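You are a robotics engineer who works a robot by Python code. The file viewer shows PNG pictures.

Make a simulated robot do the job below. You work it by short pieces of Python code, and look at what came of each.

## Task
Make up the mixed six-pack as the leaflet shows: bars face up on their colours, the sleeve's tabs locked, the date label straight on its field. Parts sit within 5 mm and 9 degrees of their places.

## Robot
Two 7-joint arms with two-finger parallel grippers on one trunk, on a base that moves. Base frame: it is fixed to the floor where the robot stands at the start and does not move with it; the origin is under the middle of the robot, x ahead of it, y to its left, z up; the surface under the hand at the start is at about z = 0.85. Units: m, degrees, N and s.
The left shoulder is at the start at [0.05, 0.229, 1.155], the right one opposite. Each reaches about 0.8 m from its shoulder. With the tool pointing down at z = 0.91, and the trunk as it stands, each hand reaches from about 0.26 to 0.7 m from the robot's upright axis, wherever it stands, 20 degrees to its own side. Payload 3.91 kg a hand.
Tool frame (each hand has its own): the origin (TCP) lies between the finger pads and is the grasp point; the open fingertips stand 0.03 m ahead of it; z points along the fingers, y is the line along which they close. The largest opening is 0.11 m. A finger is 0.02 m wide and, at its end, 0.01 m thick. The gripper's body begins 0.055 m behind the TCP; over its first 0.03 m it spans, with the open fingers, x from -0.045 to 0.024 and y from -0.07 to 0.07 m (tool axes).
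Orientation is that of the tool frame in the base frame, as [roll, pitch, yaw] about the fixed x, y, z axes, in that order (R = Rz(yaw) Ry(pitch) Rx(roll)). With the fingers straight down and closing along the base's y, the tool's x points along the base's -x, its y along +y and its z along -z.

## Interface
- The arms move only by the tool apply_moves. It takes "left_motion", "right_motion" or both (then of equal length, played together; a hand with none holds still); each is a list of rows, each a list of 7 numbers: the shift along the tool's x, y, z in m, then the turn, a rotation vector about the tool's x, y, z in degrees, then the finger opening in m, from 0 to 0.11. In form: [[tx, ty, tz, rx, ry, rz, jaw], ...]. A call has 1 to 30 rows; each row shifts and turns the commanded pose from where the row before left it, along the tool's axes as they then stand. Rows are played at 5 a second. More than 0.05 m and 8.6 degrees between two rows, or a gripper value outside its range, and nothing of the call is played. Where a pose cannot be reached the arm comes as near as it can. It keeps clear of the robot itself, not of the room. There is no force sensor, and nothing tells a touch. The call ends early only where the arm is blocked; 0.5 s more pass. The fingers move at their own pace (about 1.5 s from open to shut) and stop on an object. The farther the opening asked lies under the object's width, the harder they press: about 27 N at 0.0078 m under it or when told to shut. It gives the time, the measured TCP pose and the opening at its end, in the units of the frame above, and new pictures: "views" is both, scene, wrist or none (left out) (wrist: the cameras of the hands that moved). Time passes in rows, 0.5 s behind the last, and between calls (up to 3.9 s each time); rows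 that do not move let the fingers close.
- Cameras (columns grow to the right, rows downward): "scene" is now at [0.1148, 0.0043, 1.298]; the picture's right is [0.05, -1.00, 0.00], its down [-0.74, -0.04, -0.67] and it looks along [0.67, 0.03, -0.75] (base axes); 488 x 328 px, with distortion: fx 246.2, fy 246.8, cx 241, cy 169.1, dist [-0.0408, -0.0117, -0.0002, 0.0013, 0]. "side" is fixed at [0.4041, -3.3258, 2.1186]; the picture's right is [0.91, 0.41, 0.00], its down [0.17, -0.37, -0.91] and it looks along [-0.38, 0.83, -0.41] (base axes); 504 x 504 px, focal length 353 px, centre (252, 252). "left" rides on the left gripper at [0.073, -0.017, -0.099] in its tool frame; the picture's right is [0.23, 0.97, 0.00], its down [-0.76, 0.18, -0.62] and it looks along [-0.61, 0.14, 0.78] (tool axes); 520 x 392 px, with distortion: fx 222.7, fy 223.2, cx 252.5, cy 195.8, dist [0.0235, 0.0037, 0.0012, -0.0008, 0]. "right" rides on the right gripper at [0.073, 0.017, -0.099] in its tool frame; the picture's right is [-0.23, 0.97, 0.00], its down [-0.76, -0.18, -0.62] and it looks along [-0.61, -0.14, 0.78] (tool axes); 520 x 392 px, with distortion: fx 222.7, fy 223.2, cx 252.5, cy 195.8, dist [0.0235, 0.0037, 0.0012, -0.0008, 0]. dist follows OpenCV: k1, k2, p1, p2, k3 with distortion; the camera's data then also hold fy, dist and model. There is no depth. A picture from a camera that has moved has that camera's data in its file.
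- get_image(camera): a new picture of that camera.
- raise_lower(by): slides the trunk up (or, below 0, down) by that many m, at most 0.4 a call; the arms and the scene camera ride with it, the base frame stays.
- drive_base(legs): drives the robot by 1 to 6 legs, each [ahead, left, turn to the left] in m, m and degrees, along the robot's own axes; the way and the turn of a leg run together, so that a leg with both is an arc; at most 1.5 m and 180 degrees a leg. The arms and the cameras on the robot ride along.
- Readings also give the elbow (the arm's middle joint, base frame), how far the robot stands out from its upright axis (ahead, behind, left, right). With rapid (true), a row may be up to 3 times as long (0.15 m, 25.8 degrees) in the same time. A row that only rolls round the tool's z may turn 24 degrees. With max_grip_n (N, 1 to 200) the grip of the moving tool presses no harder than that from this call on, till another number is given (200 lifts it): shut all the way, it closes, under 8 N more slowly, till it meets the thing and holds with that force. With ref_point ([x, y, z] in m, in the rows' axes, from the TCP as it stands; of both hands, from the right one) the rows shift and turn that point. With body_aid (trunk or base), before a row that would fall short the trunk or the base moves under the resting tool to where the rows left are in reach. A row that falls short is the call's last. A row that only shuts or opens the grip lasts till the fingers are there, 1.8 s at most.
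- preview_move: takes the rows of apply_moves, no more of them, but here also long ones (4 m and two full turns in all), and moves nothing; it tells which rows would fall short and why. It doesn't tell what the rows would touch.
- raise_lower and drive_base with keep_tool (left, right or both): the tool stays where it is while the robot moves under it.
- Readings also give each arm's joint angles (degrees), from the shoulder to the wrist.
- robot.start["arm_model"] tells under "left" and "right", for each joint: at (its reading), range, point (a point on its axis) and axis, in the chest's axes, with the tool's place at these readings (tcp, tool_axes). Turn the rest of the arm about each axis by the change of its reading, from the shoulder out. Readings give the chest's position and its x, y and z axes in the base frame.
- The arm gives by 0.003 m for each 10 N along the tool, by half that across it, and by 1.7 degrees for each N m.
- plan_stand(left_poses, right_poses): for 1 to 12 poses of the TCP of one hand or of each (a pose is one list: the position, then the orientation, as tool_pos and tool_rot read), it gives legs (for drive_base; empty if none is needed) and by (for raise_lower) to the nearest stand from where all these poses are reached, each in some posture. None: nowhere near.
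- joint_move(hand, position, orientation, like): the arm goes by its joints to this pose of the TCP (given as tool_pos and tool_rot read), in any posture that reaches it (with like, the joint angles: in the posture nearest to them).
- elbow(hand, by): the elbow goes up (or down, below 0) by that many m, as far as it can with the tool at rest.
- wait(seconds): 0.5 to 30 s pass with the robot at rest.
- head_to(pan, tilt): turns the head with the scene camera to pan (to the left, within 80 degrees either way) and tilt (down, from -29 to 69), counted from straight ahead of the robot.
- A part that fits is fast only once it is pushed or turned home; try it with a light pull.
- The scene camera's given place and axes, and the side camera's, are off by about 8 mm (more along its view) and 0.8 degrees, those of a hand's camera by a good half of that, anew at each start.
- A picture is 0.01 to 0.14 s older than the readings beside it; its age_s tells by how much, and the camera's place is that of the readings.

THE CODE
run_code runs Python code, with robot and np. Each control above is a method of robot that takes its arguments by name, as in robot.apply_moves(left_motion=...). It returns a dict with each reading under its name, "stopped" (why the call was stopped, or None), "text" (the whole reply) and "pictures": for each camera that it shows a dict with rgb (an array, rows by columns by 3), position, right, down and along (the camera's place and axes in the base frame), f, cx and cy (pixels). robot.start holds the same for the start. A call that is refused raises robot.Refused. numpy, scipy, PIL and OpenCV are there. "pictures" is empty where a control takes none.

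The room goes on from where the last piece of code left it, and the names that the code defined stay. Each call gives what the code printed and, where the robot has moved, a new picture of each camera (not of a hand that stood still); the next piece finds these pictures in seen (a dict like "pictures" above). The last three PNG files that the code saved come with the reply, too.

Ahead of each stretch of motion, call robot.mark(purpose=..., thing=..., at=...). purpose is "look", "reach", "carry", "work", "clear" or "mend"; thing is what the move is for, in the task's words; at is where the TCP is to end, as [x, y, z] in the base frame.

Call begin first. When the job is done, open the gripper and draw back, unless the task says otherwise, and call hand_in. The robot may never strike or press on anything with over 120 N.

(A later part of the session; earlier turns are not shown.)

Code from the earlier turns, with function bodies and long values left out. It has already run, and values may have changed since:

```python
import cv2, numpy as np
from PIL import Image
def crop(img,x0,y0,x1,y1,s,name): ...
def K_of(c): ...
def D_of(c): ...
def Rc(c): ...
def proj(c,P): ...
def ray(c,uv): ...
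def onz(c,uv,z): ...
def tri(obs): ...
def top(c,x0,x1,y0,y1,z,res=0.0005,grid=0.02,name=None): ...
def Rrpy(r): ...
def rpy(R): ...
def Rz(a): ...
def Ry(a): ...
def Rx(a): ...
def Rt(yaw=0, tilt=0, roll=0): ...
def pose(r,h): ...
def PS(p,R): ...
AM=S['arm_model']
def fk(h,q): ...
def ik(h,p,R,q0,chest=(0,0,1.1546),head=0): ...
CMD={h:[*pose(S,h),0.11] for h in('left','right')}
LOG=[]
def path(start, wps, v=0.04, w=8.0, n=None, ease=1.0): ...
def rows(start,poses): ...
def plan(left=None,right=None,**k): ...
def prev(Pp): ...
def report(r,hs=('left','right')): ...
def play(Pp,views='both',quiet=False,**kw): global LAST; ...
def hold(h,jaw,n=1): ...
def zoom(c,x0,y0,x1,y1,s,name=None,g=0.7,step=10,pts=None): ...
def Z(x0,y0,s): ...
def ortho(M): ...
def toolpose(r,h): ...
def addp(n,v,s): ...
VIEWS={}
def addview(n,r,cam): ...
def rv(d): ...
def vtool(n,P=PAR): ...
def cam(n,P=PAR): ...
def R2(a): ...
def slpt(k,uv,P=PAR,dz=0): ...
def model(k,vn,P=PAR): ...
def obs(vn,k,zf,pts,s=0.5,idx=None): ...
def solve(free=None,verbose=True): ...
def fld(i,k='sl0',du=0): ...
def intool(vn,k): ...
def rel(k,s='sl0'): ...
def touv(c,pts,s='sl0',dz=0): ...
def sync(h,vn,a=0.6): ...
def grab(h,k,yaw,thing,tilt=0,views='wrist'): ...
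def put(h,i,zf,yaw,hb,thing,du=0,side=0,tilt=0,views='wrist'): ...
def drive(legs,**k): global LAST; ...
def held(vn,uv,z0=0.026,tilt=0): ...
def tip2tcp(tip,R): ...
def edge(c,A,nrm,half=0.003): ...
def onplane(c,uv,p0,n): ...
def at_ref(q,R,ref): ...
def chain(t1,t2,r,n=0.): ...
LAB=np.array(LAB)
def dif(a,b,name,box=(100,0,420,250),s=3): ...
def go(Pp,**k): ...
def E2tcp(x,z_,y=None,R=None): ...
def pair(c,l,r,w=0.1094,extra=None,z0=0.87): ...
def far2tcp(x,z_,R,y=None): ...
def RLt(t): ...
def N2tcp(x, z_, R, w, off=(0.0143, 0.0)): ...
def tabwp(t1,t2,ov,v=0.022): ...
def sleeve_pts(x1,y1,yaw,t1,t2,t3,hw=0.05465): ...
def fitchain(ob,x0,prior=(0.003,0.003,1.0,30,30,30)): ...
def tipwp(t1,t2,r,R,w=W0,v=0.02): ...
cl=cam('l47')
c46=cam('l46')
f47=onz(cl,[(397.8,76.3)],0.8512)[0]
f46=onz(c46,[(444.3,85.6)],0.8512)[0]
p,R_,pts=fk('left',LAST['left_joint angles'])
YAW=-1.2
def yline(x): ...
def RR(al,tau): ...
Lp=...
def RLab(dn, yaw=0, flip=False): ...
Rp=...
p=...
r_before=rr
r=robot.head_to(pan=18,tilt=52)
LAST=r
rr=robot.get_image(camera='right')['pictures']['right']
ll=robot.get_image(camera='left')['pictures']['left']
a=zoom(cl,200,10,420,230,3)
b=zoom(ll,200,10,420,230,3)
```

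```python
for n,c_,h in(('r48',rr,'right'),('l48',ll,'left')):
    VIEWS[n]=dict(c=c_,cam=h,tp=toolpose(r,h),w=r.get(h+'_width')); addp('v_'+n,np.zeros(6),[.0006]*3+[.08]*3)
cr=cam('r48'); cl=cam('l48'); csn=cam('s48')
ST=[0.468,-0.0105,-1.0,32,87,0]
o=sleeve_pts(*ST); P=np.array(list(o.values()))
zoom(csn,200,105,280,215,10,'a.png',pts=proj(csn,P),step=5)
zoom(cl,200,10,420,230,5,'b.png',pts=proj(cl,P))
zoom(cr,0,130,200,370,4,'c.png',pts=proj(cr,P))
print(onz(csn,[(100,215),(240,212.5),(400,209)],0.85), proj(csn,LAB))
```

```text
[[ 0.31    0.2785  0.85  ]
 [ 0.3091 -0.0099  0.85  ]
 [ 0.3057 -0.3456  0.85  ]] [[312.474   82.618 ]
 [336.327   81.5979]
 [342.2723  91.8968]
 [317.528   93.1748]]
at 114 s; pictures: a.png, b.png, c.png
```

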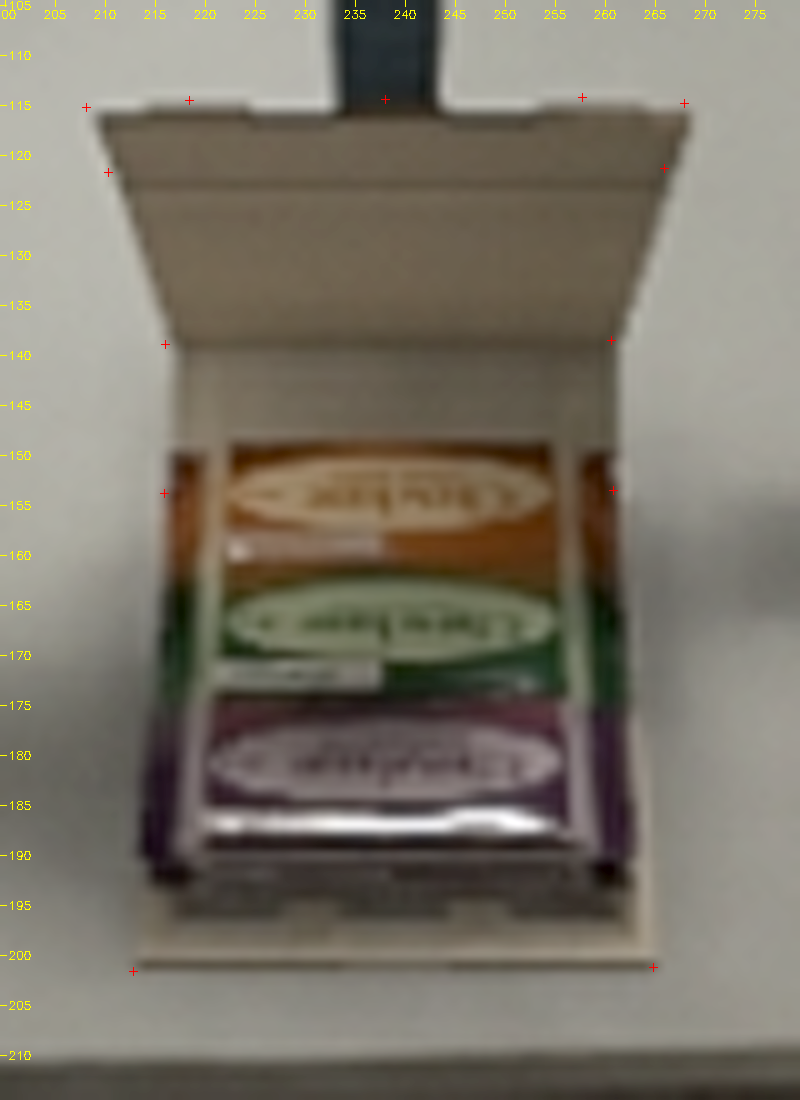

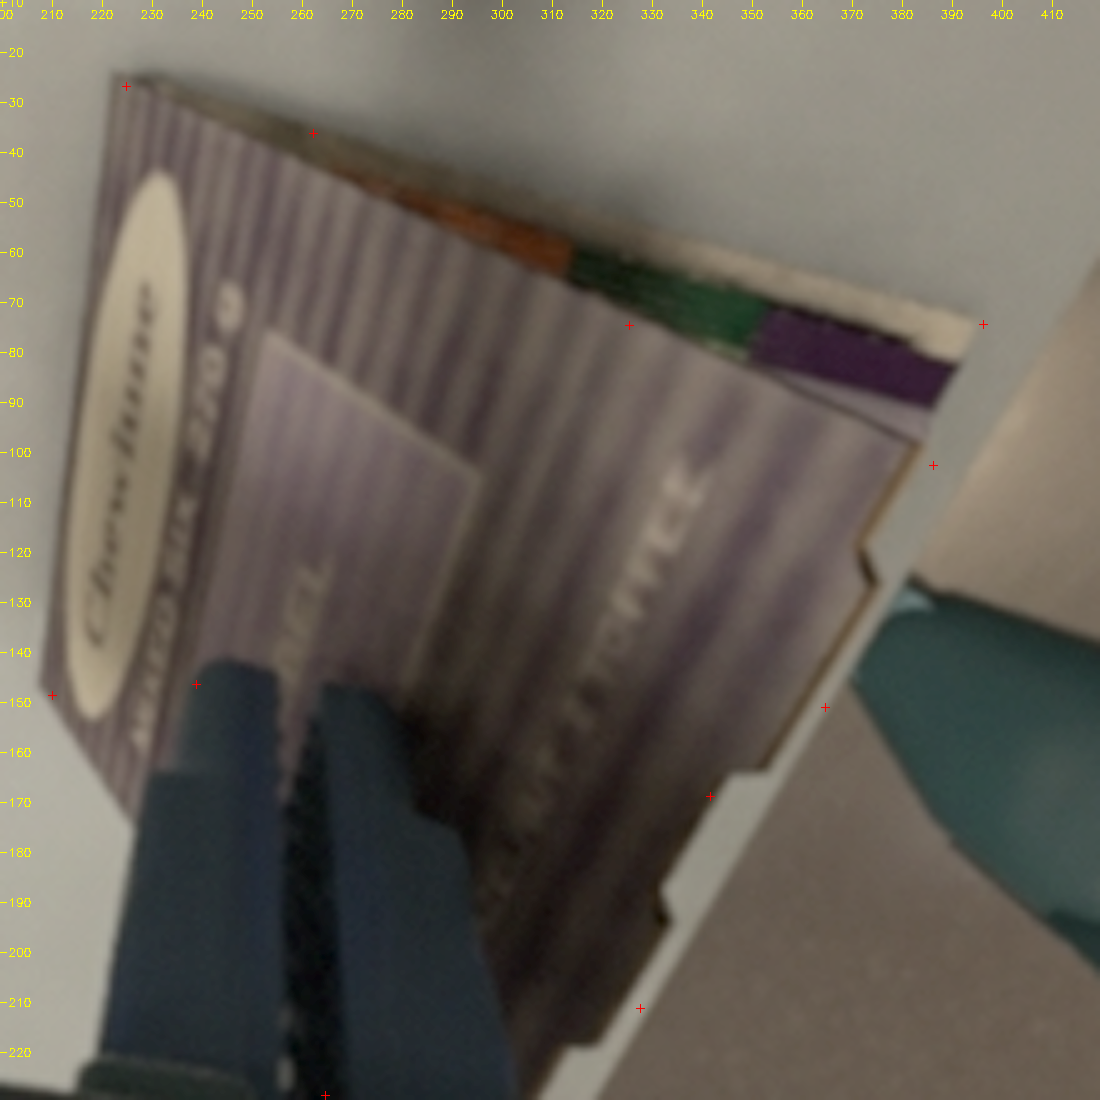

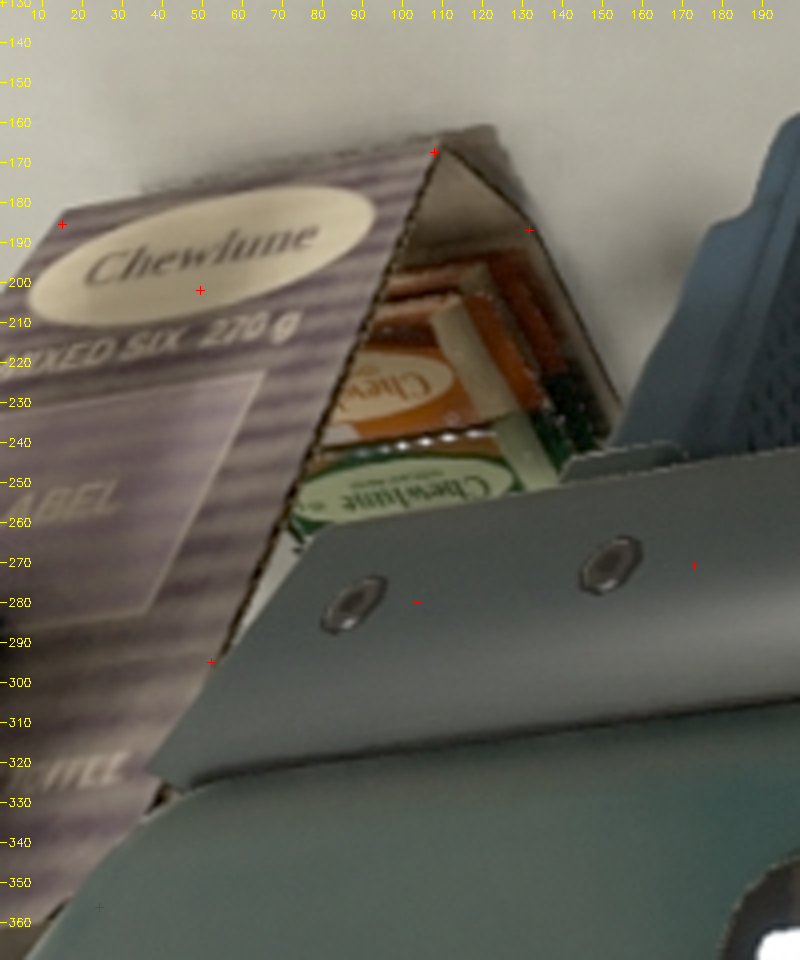

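```python
obL=[(cl,'eR',(383.5,98)),(cl,'c2R',(222.3,24.7)),(cl,'c2L',(208.3,146.5)),(cl,'fR',(395.2,73.7))]
obS=[(csn,'eL',(209,116)),(csn,'eR',(268.7,116)),(csn,'c3L',(211.3,123)),(csn,'c3R',(266.5,123)),(csn,'c2L',(217,139.3)),(csn,'c2R',(261.3,139)),(csn,'fL',(213,200.7)),(csn,'fR',(265.3,200.7))]
obR=[(cr,'c2R',(109.3,165.3)),(cr,'c2L',(14.5,182)),(cr,'c1R',(133,186.5))]
for ob in(obL,obS,obR,obL+obS+obR):
    S2=fitchain(ob,ST,prior=(0.01,0.005,1,30,30,3))
ST=S2
o=sleeve_pts(*ST); print(o['tM'],o['c3R'],o['c2R'],o['fR'],o['fL'])
def lidcoord(p,ST):
    o=sleeve_pts(*ST); b=np.radians(ST[3]+ST[4]); Rr=Rz(ST[2]); q=Rr.T@(p-(o['c2R']+o['c2L'])/2)
    return np.array([q@[np.cos(b),0,np.sin(b)],q[1],q@[-np.sin(b),0,np.cos(b)]])
p,Rm=vtool('l48'); print(lidcoord(p+Rm@[0,0.0037/2+0.0065,0.027],ST))
print(onz(csn,[(210,210.6),(270,209.6)],0.85))
```

```text
[ 0.4692 -0.0112 -1.0912 27.9028 92.2683  0.0117]
[[-0.0, 0.2], [-0.1, -0.1], [-0.2, 0.0], [0.3, -0.1]]
[ 0.4691 -0.0121 -1.3467 24.8729 94.8357 -1.1462]
[[0.3, 0.3], [-0.3, 0.1], [0.1, -0.2], [-0.1, -0.4], [-0.0, -0.3], [-0.1, -0.1], [0.3, 0.4], [-0.1, 0.2]]
[ 0.47   -0.0117 -1.8648 30.5835 87.      0.    ]
[[-0.1, 0.2], [0.7, 0.2], [-0.6, -0.6]]
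[ 0.4694 -0.0115 -1.2659 29.0098 91.1822 -1.6447]
[[0.1, 0.2], [0.2, -0.6], [-0.3, -0.0], [0.2, -0.0], [-0.2, 0.2], [-0.5, -0.1], [-0.4, -0.3], [-0.3, -0.5], [-0.4, -0.7], [-0.3, -0.6], [0.0, 0.3], [-0.3, 0.0], [-0.3, -0.4], [1.5, 0.5], [-0.8, -0.5]]
[ 0.4229 -0.0104  1.0068] [ 0.4395 -0.0655  0.9741] [ 0.5006 -0.0668  0.8691] [ 0.3347 -0.0632  0.8512] [0.3371 0.0461 0.8512]
[ 0.1133  0.0018 -0.0086]
[[ 0.3152  0.0516  0.85  ]
 [ 0.314  -0.0718  0.85  ]]
at 114 s; pictures: none, as the robot has not moved
```

```python
X1=0.4694; Y1=-0.0115; YAW=-1.25
def yline(x): return Y1+np.tan(np.radians(YAW))*(x-X1)
def S(u,v,z_): 
    q=np.array([X1,Y1,0])+Rz(YAW)@[(u-60.6)/1000,v/1000,0]; q[2]=z_; return q
def RC(u,v,z_,R,w=0.0,out=0.0095):   # right hand: lowest corner of the far finger's outer face
    return S(u,v,z_)-R@[-0.01,w/2+out,0.03]
R3=RR(90,30)
p3=RC(-69,-5,0.861,R3); print(p3)
wps=[(np.array([0.405,-0.195,0.957]),RR(42,20),0.03),(np.array([0.335,-0.105,0.922]),RR(82,29),0.0),(p3,R3,0.0,0.025)]
robot.mark(purpose='reach',thing='cocoa bars (front of the stack)',at=[float(a) for a in p3])
r=go(plan(right=wps))
addview('r49',r,'right'); addview('s49',r,'scene'); cr=cam('r49'); csn=cam('s49')
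o=sleeve_pts(*ST); P=np.array(list(o.values())+[S(-63,v,0.8517) for v in(-47.7,-23.7,-12,12,23.7,47.7)])
zoom(cr,130,40,400,260,4,'a.png',pts=proj(cr,P))
zoom(csn,200,140,300,225,10,'b.png',pts=proj(csn,P),step=5)
```

```text
[ 0.3301 -0.0198  0.892 ]
{'right': 15}
t 118.4 stopped None chest [-0.039, 0.0045, 1.1578]
right [ 0.3323 -0.0191  0.8922] err mm [2.2 0.7 0.2] deg [-0.2   0.18 -0.05] w 0.0 q [78.2, 13.4, -95.2, 98.7, -89.4, 56.8, -26.7] elb [0.199, -0.3795, 1.0937]
at 118 s; pictures: scene, right, side, a.png, b.png
```

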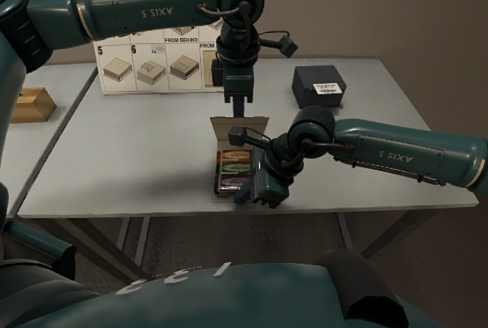

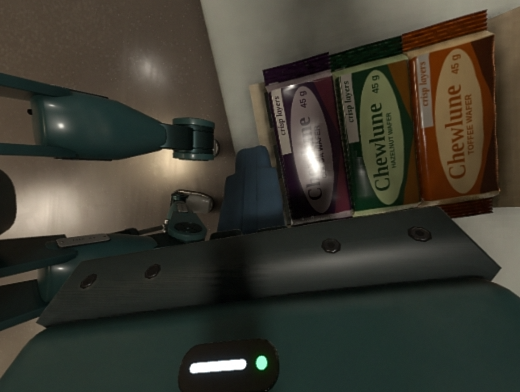

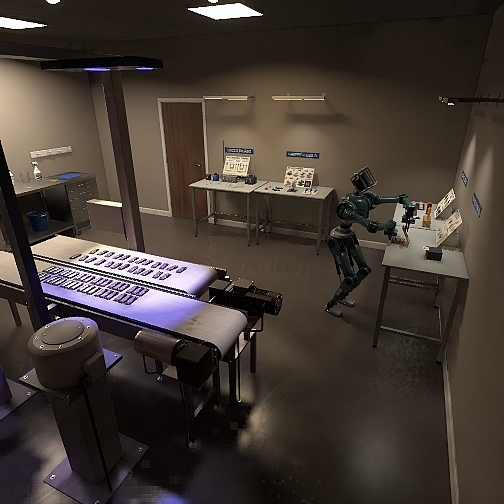

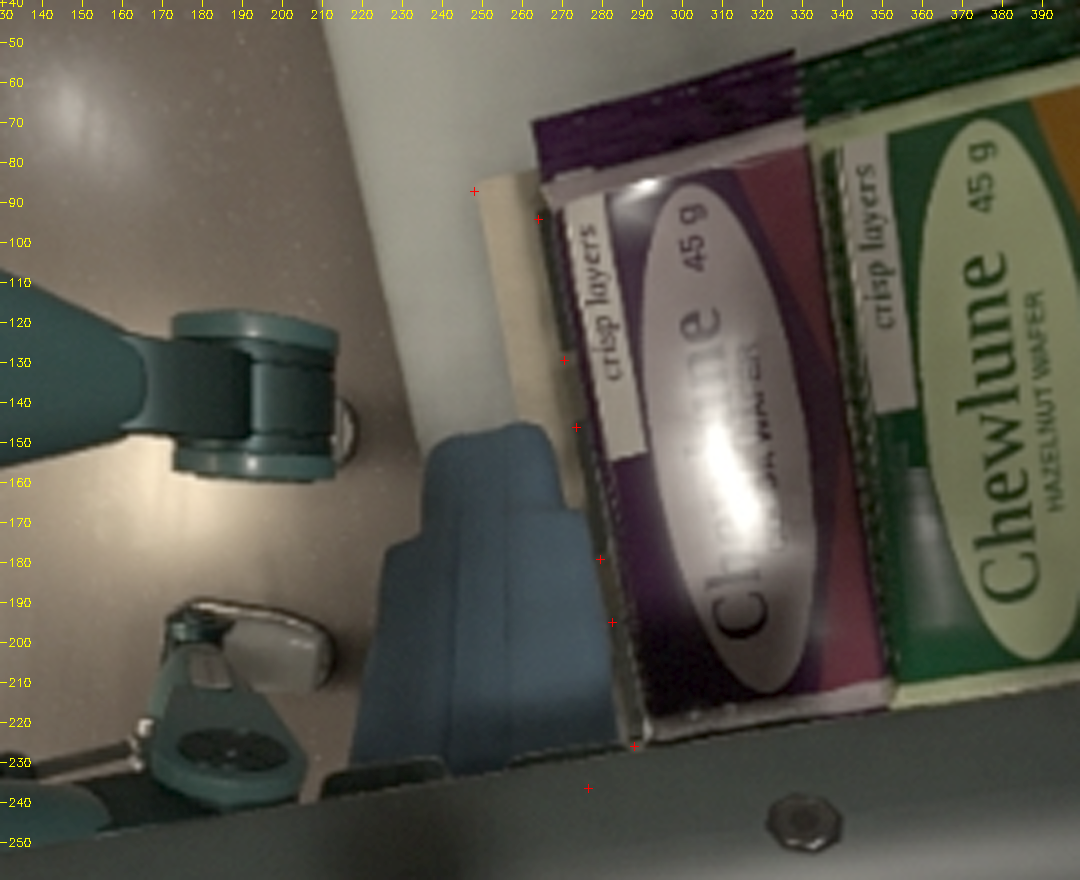

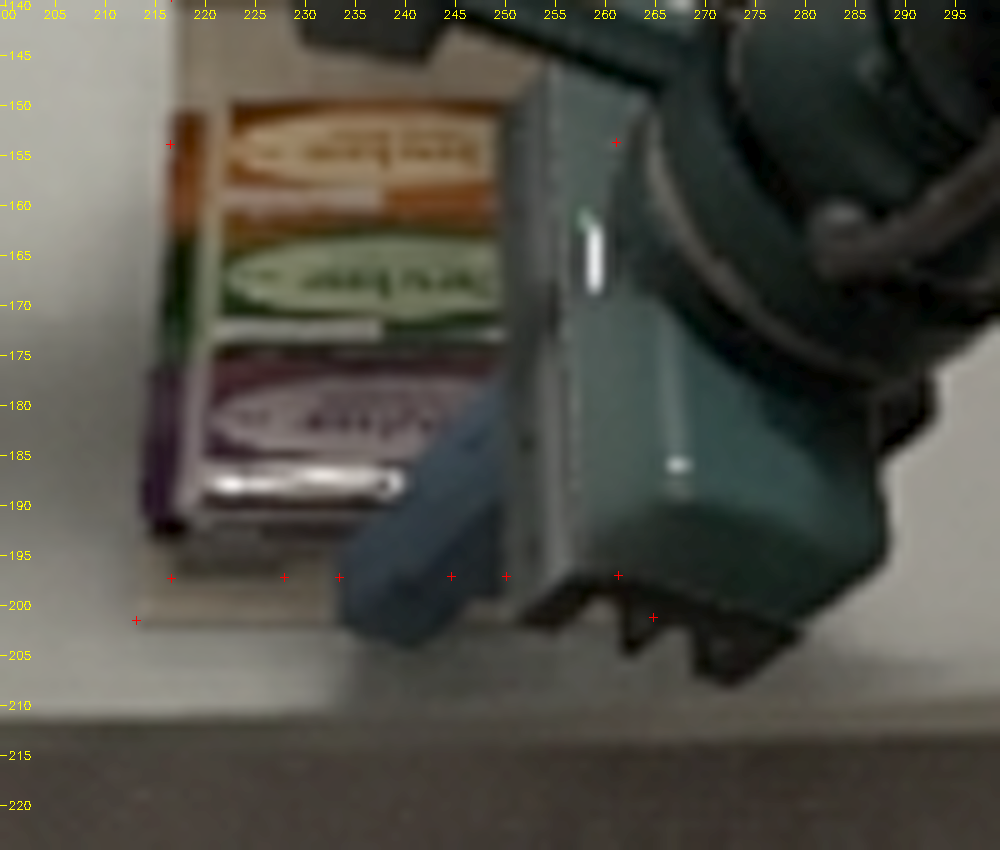

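```python
zoom(cr,235,0,520,240,4,'a.png',g=0.55)
zoom(cr,240,55,320,135,12,'b.png',g=0.55,step=5)
print(cr['position'])
```

```text
[ 0.3488 -0.0065  1.0149]
at 118 s; pictures: a.png, b.png
```

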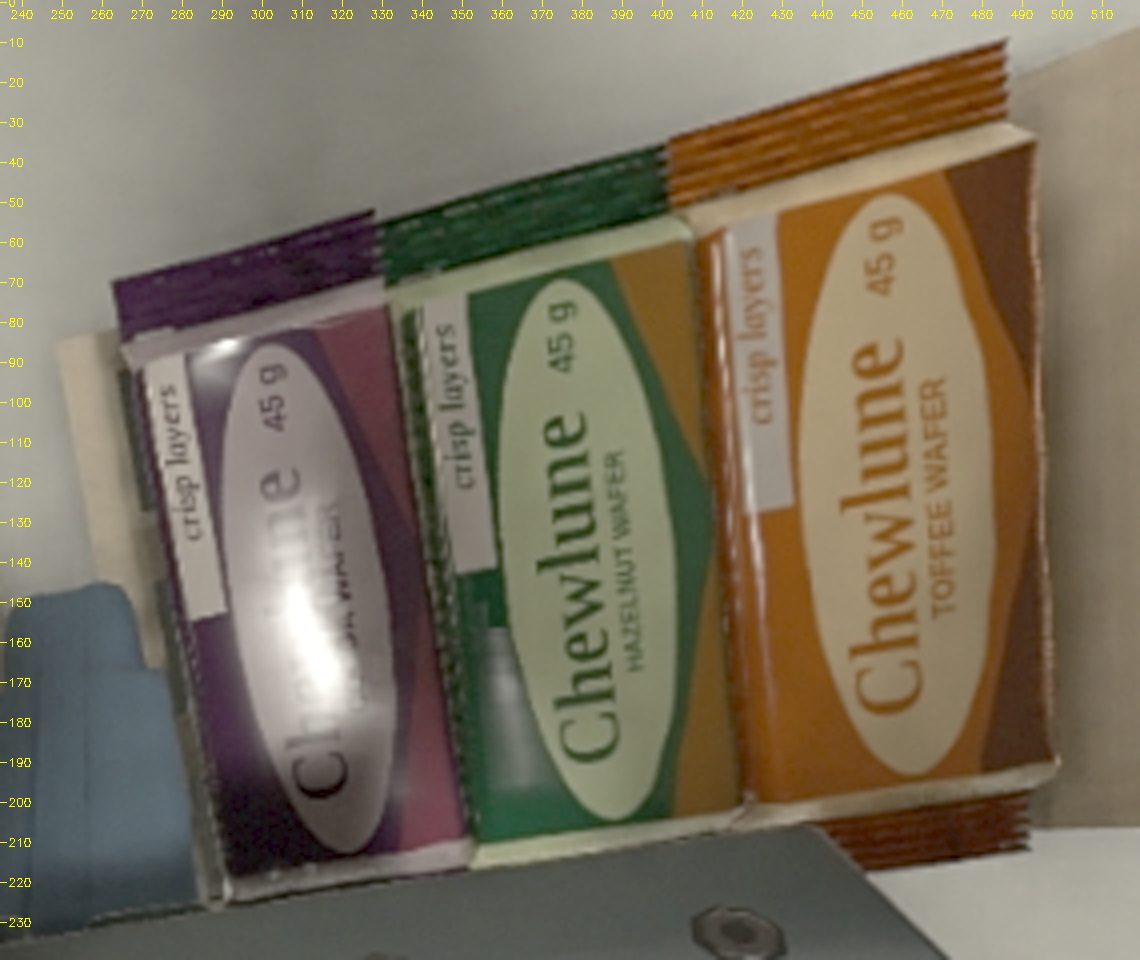

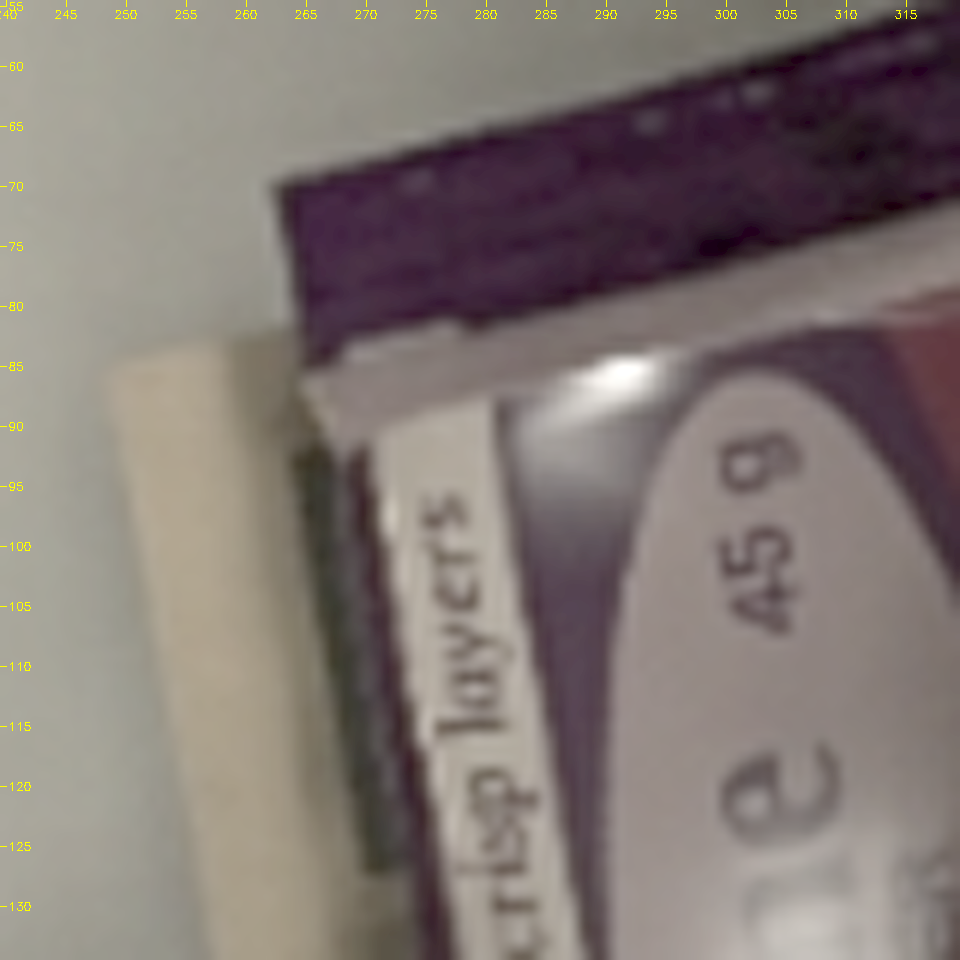

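```python
def UV(p): 
    q=Rz(YAW).T@(np.array(p)-[X1,Y1,0]); return np.array([q[0]*1000+60.6,q[1]*1000,p[2]*1000]).round(1)
for n,uv,z_ in [('lip L',(248.5,84.7),0.8517),('lip mid',(257.7,145),0.8517),('slot L a',(263.8,92.3),0.8517),('slot L b',(270,127.5),0.8517),
   ('C2 fin front L',(262.3,69.8),0.8745),('C2 fin back L',(327.8,51.7),0.8745),('H2 fin front L',(328.3,55.5),0.8745),('H2 fin back L',(400.5,35.5),0.8745),('T2 fin front L',(401.3,33.7),0.8745),('T2 fin back L',(486,9.3),0.8745),('T2 fin back R',(492,212),0.8745),
   ('C oval L',(303.3,85.3),0.882),('C oval R',(321.5,212.5),0.882),('H oval L',(375,69),0.882),('H oval R',(387.5,204.3),0.882),('T oval L',(456.5,48),0.882),('T oval R',(462.5,193),0.882),('C2 front R',(286,226),0.8745)]:
    print(n,UV(onz(cr,[uv],z_)[0]))
p,Rm=vtool('r49'); print(UV(p+Rm@[-0.01,0.0095,0.03]),UV(p+Rm@[0.01,0.0095,0.03]),UV(p+Rm@[0.01,0.0143,0.001]))
pts=np.array([p+Rm@a for a in ([0.01,0.0095,0.03],[0.01,0.0095,0.003],[0.01,0.0143,0.001],[0.01,-0.0095,0.03],[0.01,-0.0143,0.001],[0.01,0,0.03])])
zoom(cr,215,130,300,200,12,'a.png',g=0.55,step=5,pts=proj(cr,pts))
```

```text
lip L [-72.4  56.2 851.7]
lip mid [-74.   15.3 851.7]
slot L a [-63.   49.  851.7]
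slot L b [-63.1  25.3 851.7]
C2 fin front L [-61.1  54.7 874.5]
C2 fin back L [-24.   54.8 874.5]
H2 fin front L [-24.   52.8 874.5]
H2 fin back L [ 12.7  52.7 874.5]
T2 fin front L [ 13.2  53.4 874.5]
T2 fin back L [ 50.5  53.2 874.5]
T2 fin back R [ 49.8 -50.  874.5]
C oval L [-40.7  38.8 882. ]
C oval R [-41.8 -33.2 882. ]
H oval L [ -4.2  37.8 882. ]
H oval R [ -5.5 -34.5 882. ]
T oval L [ 32.5  37.5 882. ]
T oval R [ 31.3 -34.6 882. ]
C2 front R [-64.  -40.3 874.5]
[-67.5  -4.2 861.2] [-67.4  13.2 871.1] [-62.5  -1.2 896.2]
at 118 s; pictures: a.png
```

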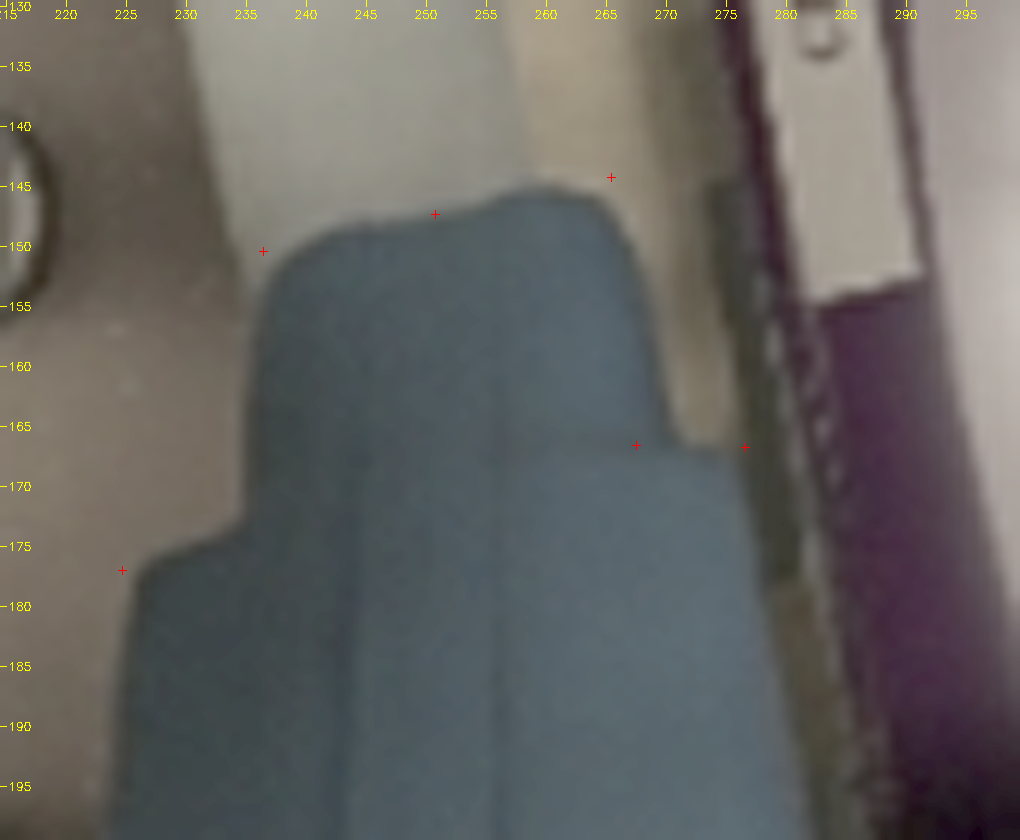

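```python
Y1=-0.0105
p4=RC(-57.2,-3.5,0.8602,R3,out=0.0105); print(p4-CMD['right'][0])
robot.mark(purpose='mend',thing='bars (crept forward on their colours)',at=[float(a) for a in p4])
r=go(plan(right=[(p4,R3,0.0,0.004)]))
addview('r50',r,'right'); addview('s50',r,'scene'); cr=cam('r50'); csn=cam('s50')
ll=robot.get_image(camera='left')['pictures']['left']
zoom(cr,215,0,500,240,4,'a.png',g=0.55)
zoom(cr,225,55,305,135,12,'b.png',g=0.55,step=5)
a=zoom(cl,300,50,410,115,6,step=10); b=zoom(ll,300,50,410,115,6,step=10); Image.fromarray(np.vstack([a,b])).save('c.png')
```

```text
[ 0.0108  0.0023 -0.0008]
{'right': 4}
t 119.7 stopped None chest [-0.0391, 0.0045, 1.1578]
right [ 0.3425 -0.0181  0.8912] err mm [ 1.6 -0.6  0. ] deg [-0.2   0.18 -0.05] w 0.0 q [78.0, 12.2, -94.8, 95.7, -88.3, 57.3, -28.8] elb [0.2004, -0.3751, 1.093]
at 120 s; pictures: scene, right, side, a.png, b.png, c.png
```

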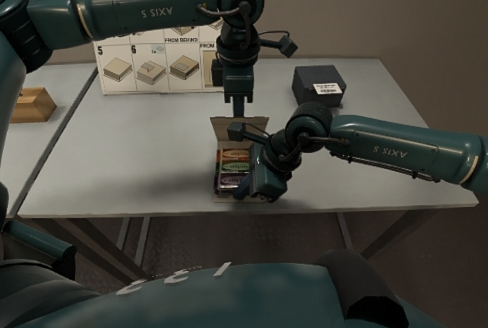

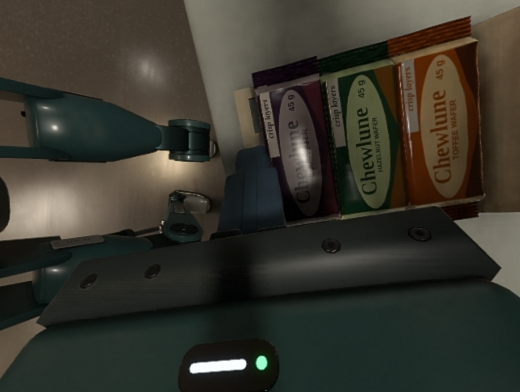

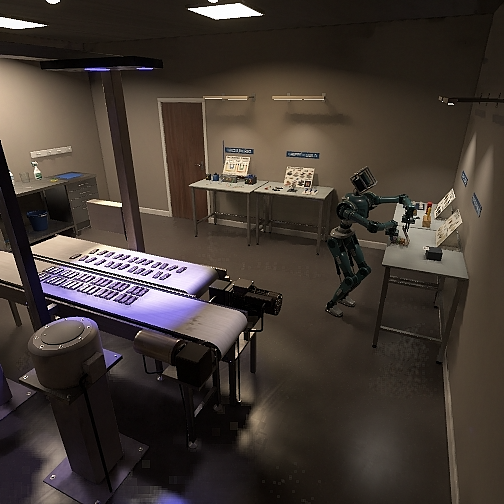

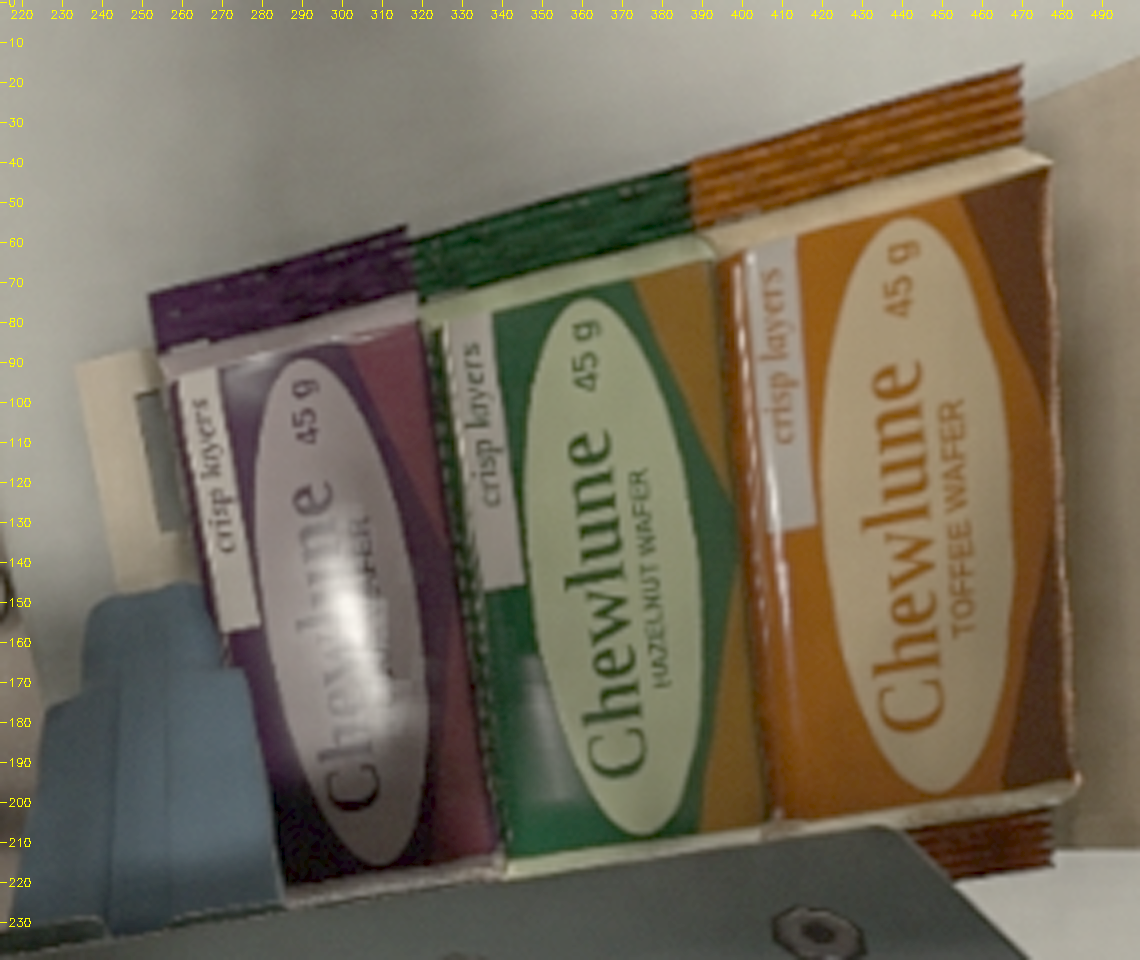

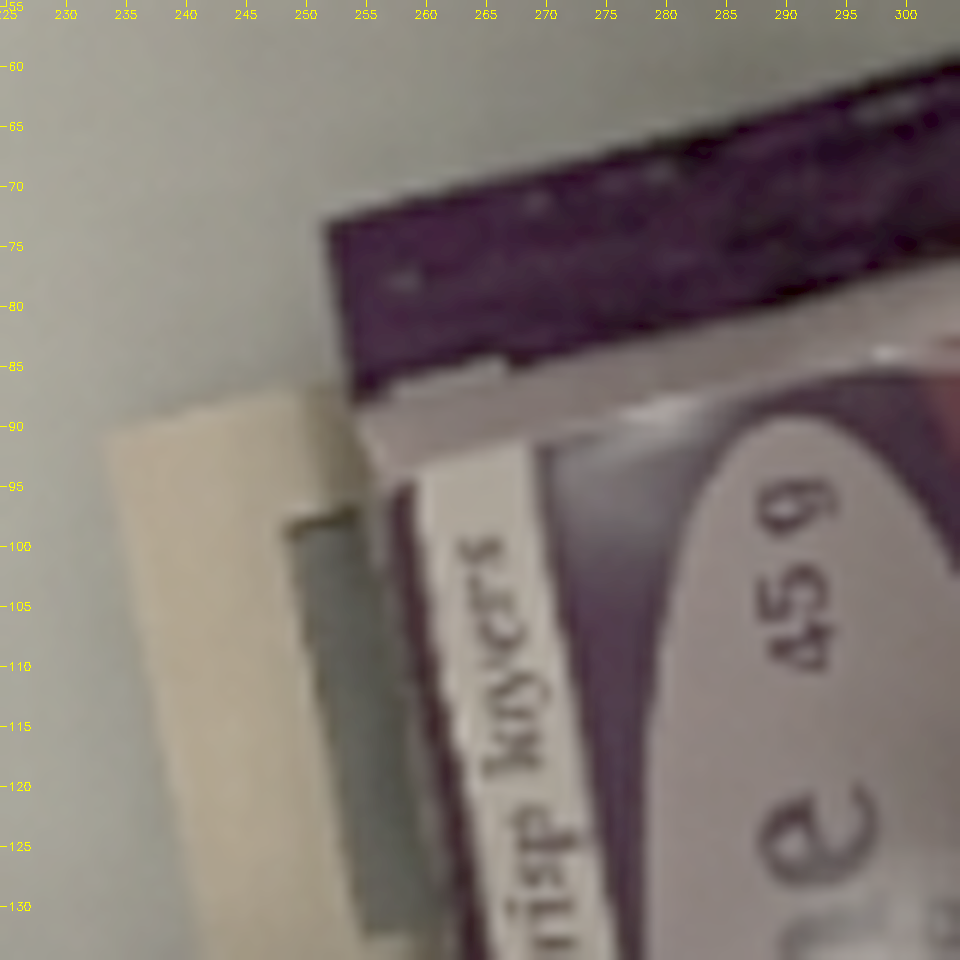

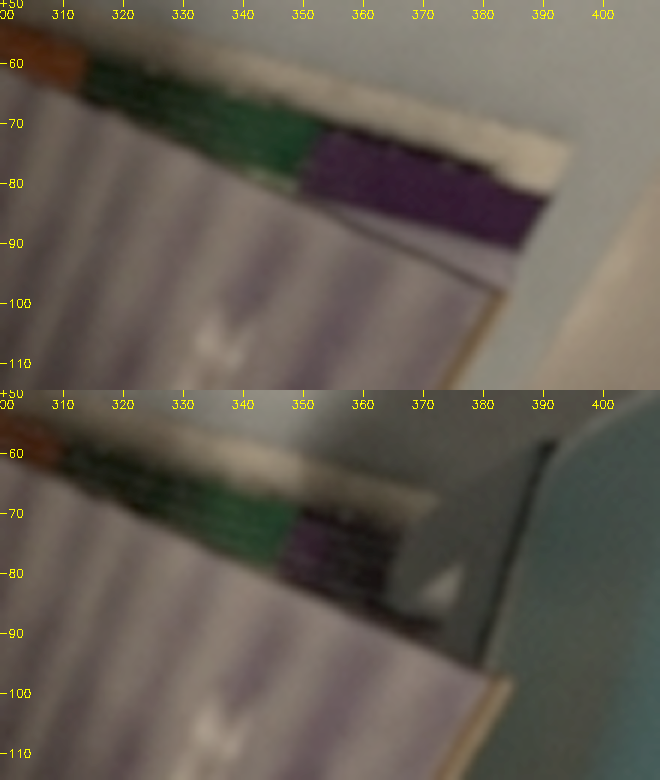

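```python
for n,uv,z_ in [('lip L',(233.3,90.5),0.8517),('lip mid',(243,146),0.8517),('slot L a',(248,98.3),0.8517),('slot L b',(254.5,132.7),0.8517),('slot back',(259.8,132.2),0.8517),
   ('C2 fin front L',(251.4,72.8),0.8745),('C2 fin back L',(316,55.5),0.8745),('H2 fin back L',(386.5,40.5),0.8745),('T2 fin back L',(470,15.3),0.8745),('T2 fin back R',(478,215.7),0.8745),
   ('C oval L',(290.5,88.8),0.882),('C oval R',(309.7,215.7),0.882),('H oval L',(361,73.7),0.882),('H oval R',(375,208),0.882),('T oval L',(441,54),0.882),('T oval R',(448.5,197.7),0.882)]:
    print(n,UV(onz(cr,[uv],z_)[0]))
p,Rm=vtool('r50'); print(UV(p+Rm@[-0.01,0.0105,0.03]))
```

```text
lip L [-72.6  55.  851.7]
lip mid [-73.7  16.9 851.7]
slot L a [-63.6  47.7 851.7]
slot L b [-63.7  24.2 851.7]
slot back [-60.   23.7 851.7]
C2 fin front L [-56.8  54.6 874.5]
C2 fin back L [-19.8  54.4 874.5]
H2 fin back L [ 16.4  52.1 874.5]
T2 fin back L [ 54.2  52.5 874.5]
T2 fin back R [ 53.3 -50.7 874.5]
C oval L [-37.   38.7 882. ]
C oval R [-38.1 -33.7 882. ]
H oval L [ -0.5  37.2 882. ]
H oval R [ -1.7 -35.2 882. ]
T oval L [ 36.2  36.6 882. ]
T oval R [ 35.1 -35.7 882. ]
[-55.7  -4.  860.5]
at 120 s; pictures: none, as the robot has not moved
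```

```python
X1=0.469
R5=RR(90,58)
wps=[(RC(-62.3,-5,0.859,RR(90,38),out=0.0105),RR(90,38),0.0,0.01),(RC(-62.8,-7,0.8555,RR(90,54),out=0.0105),RR(90,54),0.0,0.01),(RC(-62.8,-7,0.8490,R5,out=0.0105),R5,0.0,0.004)]
robot.mark(purpose='work',thing="sleeve's front lip (hold it down)",at=[float(a) for a in wps[-1][0]])
r=go(plan(right=wps))
addview('r51',r,'right'); addview('s51',r,'scene'); cr=cam('r51'); csn=cam('s51')
ST[0]=X1; ST[1]=Y1
o=sleeve_pts(*ST); P=np.array(list(o.values())+[S(-63,v,0.8517) for v in(-47.7,-23.7,-12,12,23.7,47.7)])
zoom(cr,200,60,420,240,5,'a.png',g=0.55,pts=proj(cr,P))
zoom(csn,200,100,330,225,8,'b.png',pts=proj(csn,P),step=10)
p,Rm=vtool('r51'); print(UV(p+Rm@[-0.01,0.0105,0.03]),UV(cr['position']))
```

```text
{'right': 7}
t 121.4 stopped None chest [-0.0408, 0.0036, 1.1578]
right [ 0.3368 -0.0337  0.8901] err mm [ 2.3  1.  16.7] deg [ 0.6  -1.47  0.17] w 0.0 q [59.0, 24.2, -82.3, 96.1, -71.8, 45.4, -59.9] elb [0.1315, -0.4162, 1.0132]
[-60.5  -4.9 866.3] [ -58.   -73.3 1004.3]
at 121 s; pictures: scene, right, side, a.png, b.png
```

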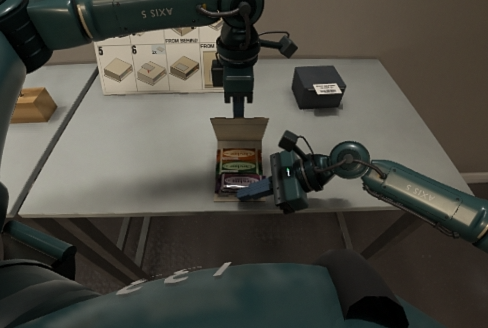

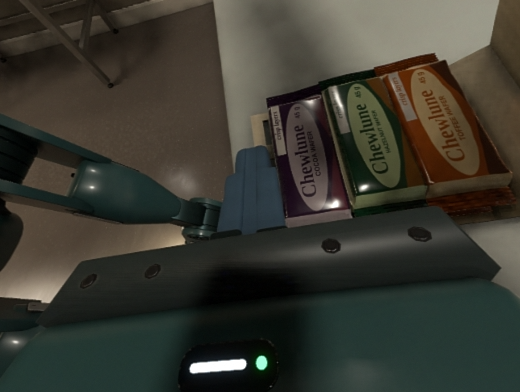

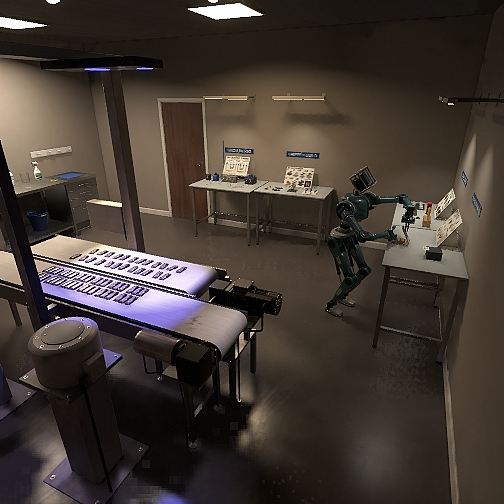

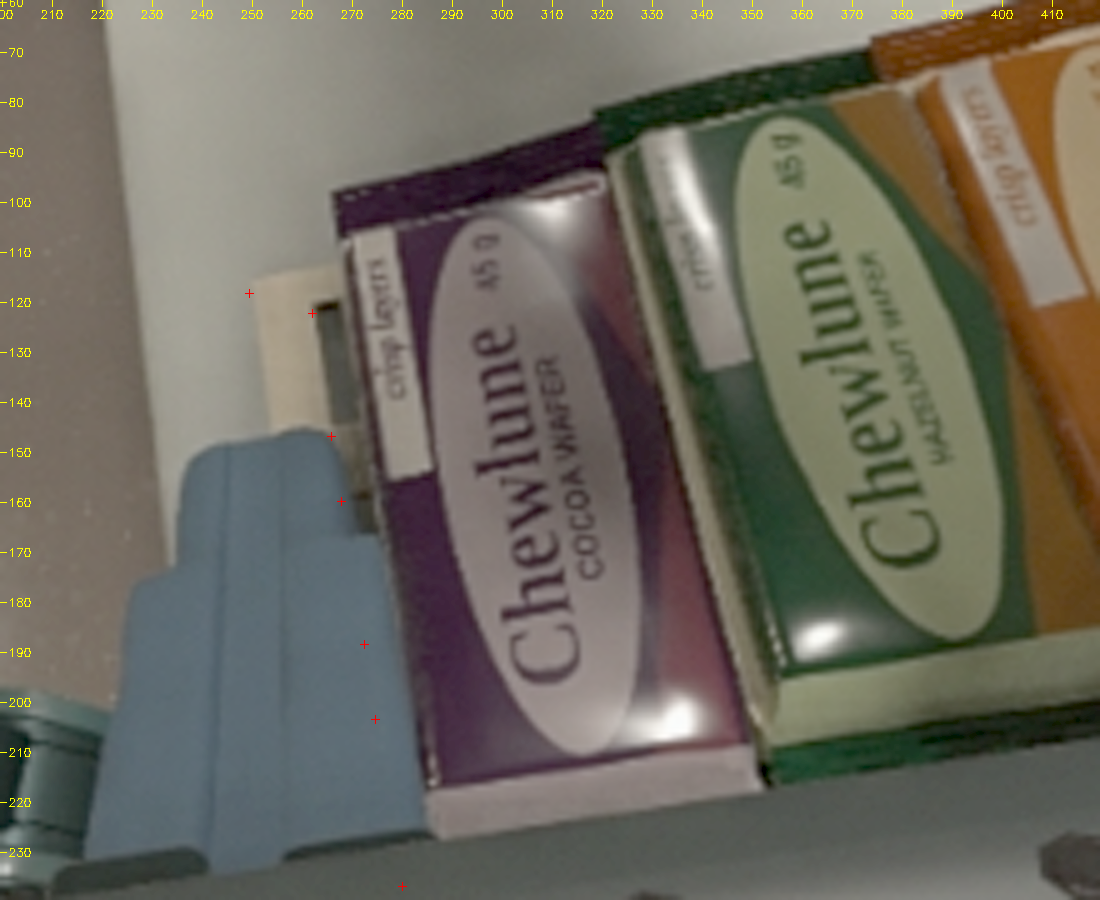

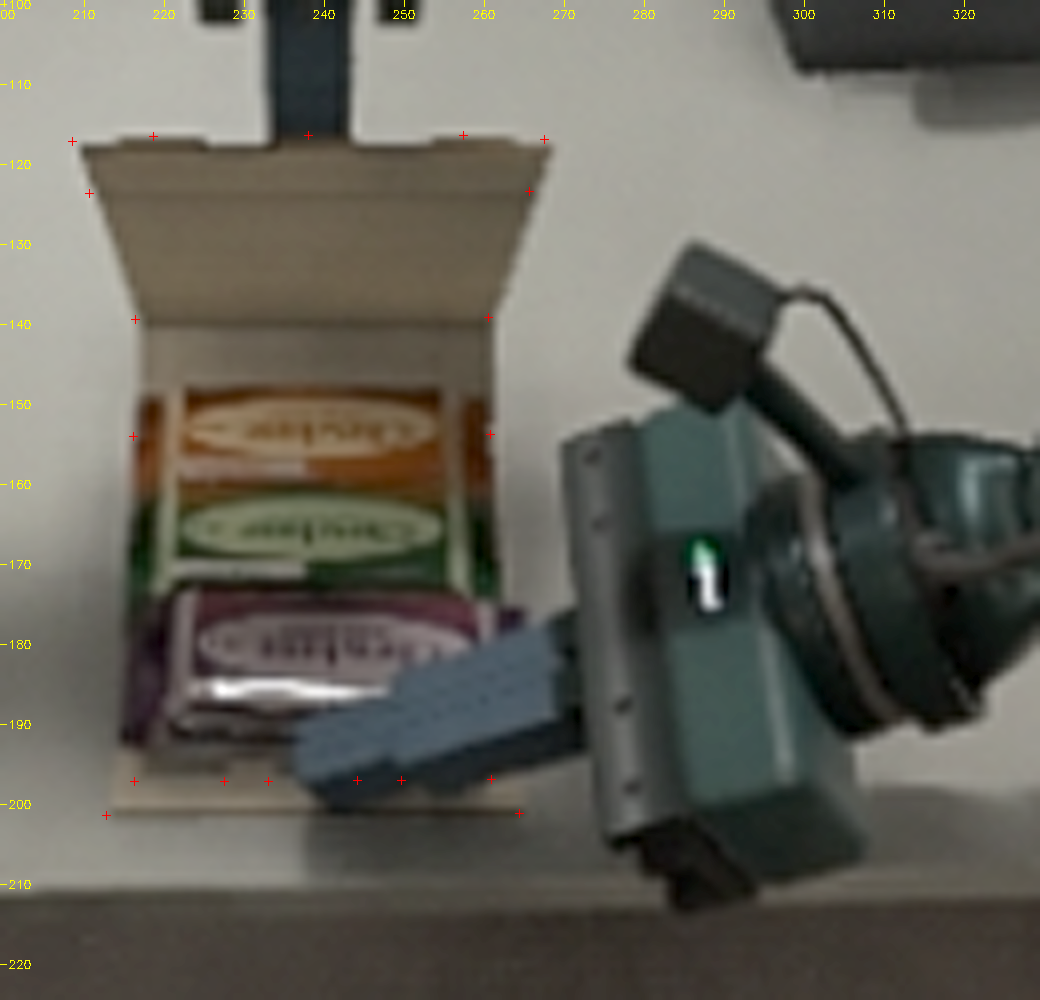

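```python
for n,uv,z_ in [('lip L',(250.2,115),0.8517),('slot L a',(262.6,120),0.8517),('slot L b',(266,144.5),0.8517),
   ('C2 fin front L',(266,97.7),0.8745),('C2 fin back L',(319,84),0.8745),('H2 fin front L',(318,81),0.8745),('T2 fin front L',(373.5,66.5),0.8745),
   ('C oval L',(297,103),0.882),('C oval R',(316,210.3),0.882),('H oval L',(355,82.7),0.882),('H oval R',(391.5,187.5),0.882)]:
    print(n,UV(onz(cr,[uv],z_)[0]))
print(UV(p+Rm@[-0.01,0.0153,0.001]))
zoom(cr,250,30,520,240,4,'a.png',g=0.55)
ll=robot.get_image(camera='left')['pictures']['left']
zoom(ll,200,10,420,230,5,'b.png')
```

```text
lip L [-71.9  57.3 851.7]
slot L a [-62.2  49.6 851.7]
slot L b [-62.6  25.8 851.7]
C2 fin front L [-56.6  50.  874.5]
C2 fin back L [-18.1  51.5 874.5]
H2 fin front L [-18.2  54.3 874.5]
T2 fin front L [ 19.6  55.5 874.5]
C oval L [-37.2  32.8 882. ]
C oval R [-40.3 -41.3 882. ]
H oval L [  1.2  38.6 882. ]
H oval R [  0.5 -35.3 882. ]
[-56.  -29.6 881.5]
at 121 s; pictures: a.png, b.png
```

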